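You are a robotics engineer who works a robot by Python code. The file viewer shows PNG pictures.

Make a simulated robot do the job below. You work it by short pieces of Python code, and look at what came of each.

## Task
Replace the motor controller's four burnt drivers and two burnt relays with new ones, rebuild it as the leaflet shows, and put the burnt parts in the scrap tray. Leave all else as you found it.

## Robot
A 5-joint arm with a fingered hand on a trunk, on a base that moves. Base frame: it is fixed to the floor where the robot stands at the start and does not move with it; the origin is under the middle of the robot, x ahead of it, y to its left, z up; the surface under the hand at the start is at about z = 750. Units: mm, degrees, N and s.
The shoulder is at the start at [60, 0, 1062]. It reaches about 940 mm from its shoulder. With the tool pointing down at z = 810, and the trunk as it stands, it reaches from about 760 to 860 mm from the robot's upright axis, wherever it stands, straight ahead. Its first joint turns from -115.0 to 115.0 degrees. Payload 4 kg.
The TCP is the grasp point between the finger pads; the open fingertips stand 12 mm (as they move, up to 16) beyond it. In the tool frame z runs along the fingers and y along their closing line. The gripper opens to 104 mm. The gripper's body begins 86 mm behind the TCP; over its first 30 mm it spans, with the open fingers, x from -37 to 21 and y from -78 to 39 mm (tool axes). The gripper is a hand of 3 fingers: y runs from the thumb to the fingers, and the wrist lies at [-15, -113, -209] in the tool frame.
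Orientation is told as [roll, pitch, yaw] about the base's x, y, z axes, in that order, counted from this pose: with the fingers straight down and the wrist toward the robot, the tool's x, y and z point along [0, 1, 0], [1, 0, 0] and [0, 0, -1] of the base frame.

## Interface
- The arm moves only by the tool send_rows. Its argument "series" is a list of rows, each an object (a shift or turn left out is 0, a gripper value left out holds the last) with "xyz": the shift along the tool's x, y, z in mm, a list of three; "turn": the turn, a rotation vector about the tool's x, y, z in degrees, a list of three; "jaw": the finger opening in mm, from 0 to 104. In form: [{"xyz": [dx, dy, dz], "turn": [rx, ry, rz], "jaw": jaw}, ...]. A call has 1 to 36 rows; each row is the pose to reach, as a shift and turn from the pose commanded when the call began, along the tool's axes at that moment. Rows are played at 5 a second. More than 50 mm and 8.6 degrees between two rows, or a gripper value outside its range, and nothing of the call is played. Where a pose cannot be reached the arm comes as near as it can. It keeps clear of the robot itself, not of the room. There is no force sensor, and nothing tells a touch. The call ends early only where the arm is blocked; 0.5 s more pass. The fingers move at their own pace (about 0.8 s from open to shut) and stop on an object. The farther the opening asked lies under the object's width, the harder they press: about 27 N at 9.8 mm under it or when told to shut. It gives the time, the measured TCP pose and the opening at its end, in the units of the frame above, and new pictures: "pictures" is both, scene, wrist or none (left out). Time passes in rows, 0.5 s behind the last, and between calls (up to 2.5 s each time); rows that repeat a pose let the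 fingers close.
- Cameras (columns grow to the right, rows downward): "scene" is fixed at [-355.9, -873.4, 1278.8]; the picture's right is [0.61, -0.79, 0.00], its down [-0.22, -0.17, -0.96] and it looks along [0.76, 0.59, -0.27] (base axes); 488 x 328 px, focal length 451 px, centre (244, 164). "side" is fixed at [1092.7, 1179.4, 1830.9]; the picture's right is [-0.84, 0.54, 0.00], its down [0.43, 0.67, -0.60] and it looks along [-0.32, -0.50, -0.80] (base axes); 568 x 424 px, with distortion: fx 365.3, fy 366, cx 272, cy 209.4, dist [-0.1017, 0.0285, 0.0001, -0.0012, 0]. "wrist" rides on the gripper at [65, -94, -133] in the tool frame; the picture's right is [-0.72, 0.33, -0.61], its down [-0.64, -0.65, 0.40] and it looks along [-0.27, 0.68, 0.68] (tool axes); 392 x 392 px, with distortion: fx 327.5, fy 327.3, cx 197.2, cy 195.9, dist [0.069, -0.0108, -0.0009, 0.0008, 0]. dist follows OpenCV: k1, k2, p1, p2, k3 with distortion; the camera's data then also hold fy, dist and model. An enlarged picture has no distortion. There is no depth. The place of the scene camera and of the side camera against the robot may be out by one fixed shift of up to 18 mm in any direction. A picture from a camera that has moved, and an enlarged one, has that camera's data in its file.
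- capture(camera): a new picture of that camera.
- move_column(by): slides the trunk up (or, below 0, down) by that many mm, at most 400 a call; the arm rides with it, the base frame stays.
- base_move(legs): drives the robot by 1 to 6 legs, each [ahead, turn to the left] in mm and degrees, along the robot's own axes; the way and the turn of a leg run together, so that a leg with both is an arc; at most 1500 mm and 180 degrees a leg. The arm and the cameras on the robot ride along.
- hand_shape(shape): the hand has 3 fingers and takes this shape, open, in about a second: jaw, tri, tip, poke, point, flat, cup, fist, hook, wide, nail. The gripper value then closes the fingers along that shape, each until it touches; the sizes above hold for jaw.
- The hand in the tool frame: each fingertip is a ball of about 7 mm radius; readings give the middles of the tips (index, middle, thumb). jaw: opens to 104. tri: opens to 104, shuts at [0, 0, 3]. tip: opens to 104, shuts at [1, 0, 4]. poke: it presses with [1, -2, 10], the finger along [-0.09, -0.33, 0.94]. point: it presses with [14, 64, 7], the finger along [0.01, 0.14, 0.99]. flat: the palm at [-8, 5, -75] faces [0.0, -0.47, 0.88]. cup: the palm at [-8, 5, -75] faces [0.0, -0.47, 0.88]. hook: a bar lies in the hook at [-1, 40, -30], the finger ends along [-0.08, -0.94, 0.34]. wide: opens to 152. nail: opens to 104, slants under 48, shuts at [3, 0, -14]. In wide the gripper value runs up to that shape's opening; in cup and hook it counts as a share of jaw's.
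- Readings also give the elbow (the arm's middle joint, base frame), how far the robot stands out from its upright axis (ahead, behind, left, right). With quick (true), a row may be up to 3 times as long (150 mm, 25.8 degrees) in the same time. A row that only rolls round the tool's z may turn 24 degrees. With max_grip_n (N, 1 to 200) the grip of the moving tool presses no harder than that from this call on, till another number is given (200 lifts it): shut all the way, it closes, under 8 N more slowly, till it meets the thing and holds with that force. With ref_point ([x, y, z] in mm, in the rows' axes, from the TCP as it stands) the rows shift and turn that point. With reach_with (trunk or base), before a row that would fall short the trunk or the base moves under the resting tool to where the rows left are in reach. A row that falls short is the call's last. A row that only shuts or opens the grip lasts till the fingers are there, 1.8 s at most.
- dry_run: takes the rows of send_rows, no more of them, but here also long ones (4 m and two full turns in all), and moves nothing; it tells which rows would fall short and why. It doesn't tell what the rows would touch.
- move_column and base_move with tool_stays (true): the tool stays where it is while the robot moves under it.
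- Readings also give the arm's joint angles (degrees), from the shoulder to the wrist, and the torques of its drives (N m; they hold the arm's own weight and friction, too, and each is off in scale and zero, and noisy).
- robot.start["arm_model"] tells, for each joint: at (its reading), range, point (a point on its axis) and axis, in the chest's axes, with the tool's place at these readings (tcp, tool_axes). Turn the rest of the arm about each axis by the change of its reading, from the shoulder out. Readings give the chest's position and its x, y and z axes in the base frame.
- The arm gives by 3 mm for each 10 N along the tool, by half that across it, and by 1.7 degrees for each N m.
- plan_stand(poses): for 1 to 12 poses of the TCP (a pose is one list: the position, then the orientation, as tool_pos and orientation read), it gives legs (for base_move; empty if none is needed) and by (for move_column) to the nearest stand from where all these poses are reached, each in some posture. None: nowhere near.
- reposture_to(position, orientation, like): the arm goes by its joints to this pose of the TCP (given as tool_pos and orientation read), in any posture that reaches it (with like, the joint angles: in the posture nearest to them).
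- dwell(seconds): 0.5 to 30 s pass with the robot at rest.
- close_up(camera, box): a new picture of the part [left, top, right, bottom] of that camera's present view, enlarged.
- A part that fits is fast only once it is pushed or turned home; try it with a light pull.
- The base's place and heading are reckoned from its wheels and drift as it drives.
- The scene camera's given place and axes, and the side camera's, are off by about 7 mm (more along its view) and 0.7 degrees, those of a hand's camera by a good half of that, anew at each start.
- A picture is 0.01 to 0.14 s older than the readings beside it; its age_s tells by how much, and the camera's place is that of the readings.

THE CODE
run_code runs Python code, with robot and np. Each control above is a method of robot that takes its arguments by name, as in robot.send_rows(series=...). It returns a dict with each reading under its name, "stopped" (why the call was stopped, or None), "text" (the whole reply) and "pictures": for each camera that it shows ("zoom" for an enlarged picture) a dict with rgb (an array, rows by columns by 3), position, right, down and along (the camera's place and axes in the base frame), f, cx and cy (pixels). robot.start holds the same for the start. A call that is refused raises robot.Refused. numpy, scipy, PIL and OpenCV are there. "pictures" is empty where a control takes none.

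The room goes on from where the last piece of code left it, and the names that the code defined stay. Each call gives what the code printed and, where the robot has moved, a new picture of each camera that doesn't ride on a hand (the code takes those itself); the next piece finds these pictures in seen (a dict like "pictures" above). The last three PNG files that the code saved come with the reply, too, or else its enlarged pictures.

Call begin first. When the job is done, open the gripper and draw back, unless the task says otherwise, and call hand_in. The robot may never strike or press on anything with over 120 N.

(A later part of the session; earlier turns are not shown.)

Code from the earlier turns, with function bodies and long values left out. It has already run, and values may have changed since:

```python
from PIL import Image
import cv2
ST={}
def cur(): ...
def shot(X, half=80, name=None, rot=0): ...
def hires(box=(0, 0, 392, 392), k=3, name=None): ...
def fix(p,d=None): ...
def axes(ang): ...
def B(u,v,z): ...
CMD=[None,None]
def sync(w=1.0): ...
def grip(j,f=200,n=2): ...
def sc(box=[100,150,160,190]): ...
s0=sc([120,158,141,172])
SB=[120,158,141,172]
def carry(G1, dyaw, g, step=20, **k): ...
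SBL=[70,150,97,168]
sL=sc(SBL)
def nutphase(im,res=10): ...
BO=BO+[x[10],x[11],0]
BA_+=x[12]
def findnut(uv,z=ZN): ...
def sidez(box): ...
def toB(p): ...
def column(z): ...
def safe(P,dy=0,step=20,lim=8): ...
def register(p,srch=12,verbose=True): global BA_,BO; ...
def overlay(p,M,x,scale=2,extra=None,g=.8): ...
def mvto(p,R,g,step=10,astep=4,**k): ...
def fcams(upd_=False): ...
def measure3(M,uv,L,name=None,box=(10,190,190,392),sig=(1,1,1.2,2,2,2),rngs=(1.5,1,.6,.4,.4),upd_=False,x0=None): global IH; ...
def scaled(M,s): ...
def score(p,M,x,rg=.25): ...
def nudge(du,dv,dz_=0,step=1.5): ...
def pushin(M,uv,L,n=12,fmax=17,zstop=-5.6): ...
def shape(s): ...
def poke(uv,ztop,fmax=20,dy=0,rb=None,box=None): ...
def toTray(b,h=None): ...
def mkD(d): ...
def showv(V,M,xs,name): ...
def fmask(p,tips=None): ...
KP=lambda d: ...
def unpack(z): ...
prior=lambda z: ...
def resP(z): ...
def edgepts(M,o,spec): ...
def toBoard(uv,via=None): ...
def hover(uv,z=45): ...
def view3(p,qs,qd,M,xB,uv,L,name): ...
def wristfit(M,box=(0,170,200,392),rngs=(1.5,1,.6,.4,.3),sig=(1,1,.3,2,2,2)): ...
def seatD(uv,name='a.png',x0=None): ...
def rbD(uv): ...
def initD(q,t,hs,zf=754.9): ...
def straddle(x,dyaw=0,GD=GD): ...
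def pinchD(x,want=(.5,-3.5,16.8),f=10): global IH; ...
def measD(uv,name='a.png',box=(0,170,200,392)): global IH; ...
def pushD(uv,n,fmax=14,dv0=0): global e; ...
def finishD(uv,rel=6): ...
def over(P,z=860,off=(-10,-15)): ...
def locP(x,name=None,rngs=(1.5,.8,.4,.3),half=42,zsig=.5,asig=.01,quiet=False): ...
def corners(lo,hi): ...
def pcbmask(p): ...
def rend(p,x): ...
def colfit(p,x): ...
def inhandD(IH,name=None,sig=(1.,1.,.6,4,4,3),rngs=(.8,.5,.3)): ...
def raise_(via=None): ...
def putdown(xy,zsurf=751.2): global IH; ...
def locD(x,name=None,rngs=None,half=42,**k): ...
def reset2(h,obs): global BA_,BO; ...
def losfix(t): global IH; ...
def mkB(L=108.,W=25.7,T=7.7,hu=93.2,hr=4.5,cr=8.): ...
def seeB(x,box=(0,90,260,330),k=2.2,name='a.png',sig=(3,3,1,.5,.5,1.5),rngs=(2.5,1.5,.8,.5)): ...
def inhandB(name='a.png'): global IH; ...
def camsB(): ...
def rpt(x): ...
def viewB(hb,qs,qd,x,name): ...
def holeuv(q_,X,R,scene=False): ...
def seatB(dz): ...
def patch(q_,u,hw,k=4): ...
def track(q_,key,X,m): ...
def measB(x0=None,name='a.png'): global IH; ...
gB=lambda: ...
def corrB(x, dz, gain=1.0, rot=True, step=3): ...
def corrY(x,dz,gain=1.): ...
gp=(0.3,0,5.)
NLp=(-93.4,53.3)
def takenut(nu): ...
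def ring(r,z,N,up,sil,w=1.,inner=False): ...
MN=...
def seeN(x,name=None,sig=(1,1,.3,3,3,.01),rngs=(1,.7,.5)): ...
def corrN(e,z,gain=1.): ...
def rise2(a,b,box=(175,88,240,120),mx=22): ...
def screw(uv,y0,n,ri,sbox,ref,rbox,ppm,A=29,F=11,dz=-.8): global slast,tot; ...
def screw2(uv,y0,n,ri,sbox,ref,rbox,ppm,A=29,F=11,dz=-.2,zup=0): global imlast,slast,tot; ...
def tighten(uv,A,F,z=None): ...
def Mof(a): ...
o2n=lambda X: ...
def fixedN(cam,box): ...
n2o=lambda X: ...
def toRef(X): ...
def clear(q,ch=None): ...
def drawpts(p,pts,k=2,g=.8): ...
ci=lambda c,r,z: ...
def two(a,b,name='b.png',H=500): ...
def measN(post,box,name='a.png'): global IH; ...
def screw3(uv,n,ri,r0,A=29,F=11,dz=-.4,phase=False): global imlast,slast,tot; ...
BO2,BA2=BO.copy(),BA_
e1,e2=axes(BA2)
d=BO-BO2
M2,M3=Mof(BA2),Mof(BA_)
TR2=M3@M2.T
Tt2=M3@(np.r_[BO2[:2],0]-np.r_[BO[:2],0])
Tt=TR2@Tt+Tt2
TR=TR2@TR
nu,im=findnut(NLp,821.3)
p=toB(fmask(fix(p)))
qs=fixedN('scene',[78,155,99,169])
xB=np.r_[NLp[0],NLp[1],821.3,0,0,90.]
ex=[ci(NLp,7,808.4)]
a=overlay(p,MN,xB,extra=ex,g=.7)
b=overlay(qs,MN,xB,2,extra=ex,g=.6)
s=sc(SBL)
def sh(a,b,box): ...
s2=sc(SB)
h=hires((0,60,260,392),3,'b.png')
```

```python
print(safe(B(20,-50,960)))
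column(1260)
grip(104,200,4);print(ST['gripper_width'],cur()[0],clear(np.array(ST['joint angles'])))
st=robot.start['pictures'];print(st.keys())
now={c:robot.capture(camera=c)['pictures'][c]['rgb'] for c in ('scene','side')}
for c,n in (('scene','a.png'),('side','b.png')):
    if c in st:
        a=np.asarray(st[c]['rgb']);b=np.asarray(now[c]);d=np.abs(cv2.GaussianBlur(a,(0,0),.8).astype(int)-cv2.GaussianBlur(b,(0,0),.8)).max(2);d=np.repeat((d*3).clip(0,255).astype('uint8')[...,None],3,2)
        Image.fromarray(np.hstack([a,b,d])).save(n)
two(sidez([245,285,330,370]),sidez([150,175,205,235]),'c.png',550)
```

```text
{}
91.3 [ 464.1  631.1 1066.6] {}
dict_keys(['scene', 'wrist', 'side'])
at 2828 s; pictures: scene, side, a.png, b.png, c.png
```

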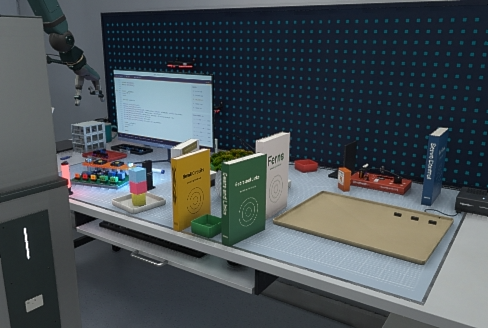

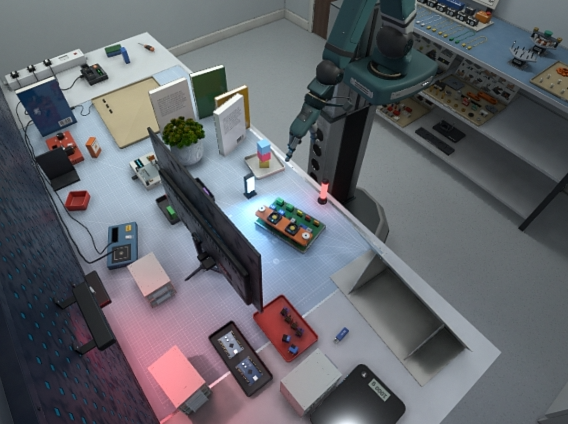

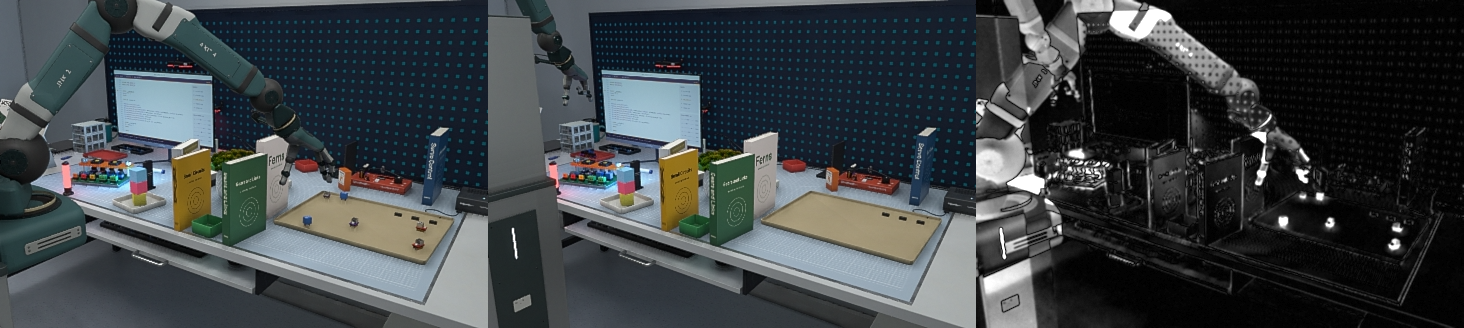

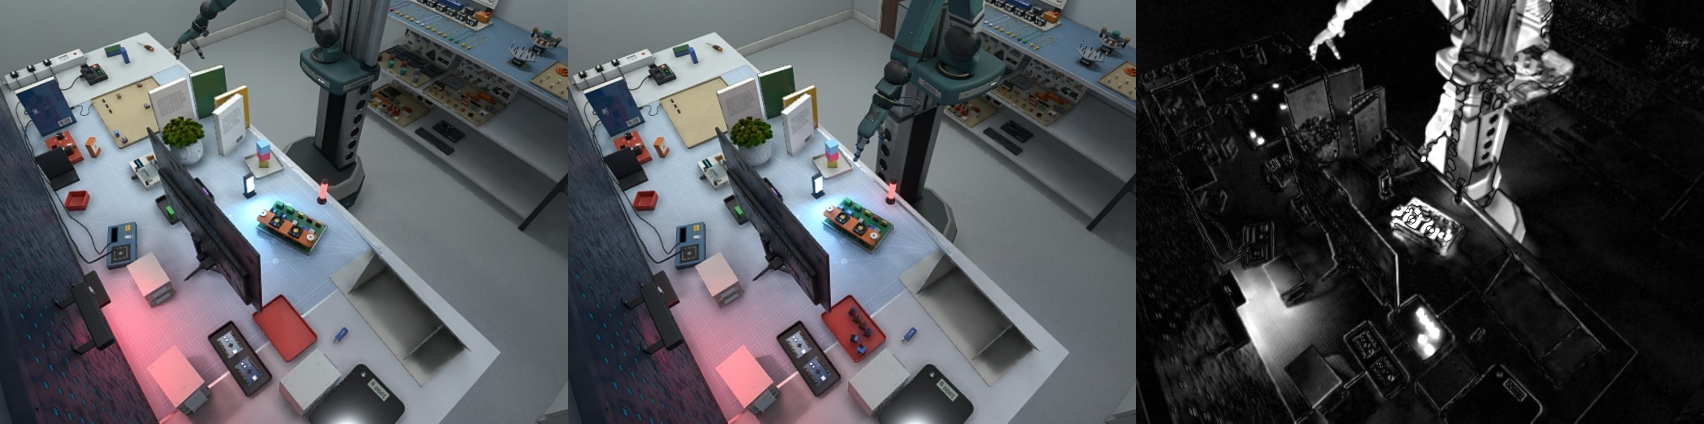

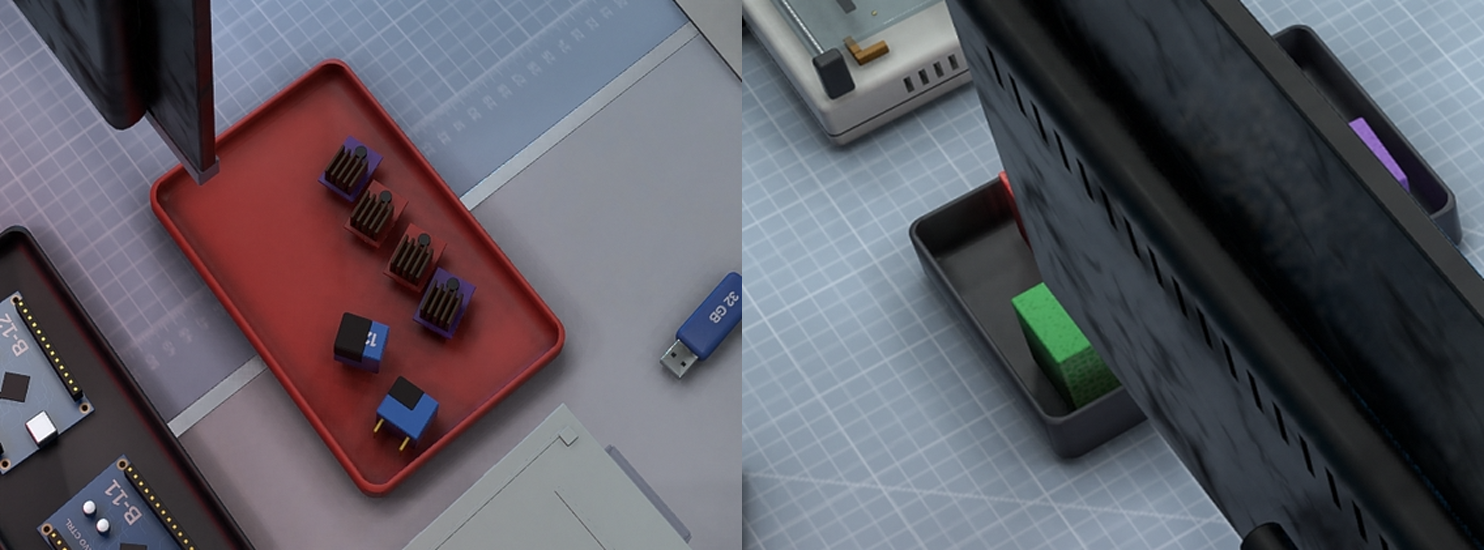

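Request:
hand_in()

```text
Handed in.
```

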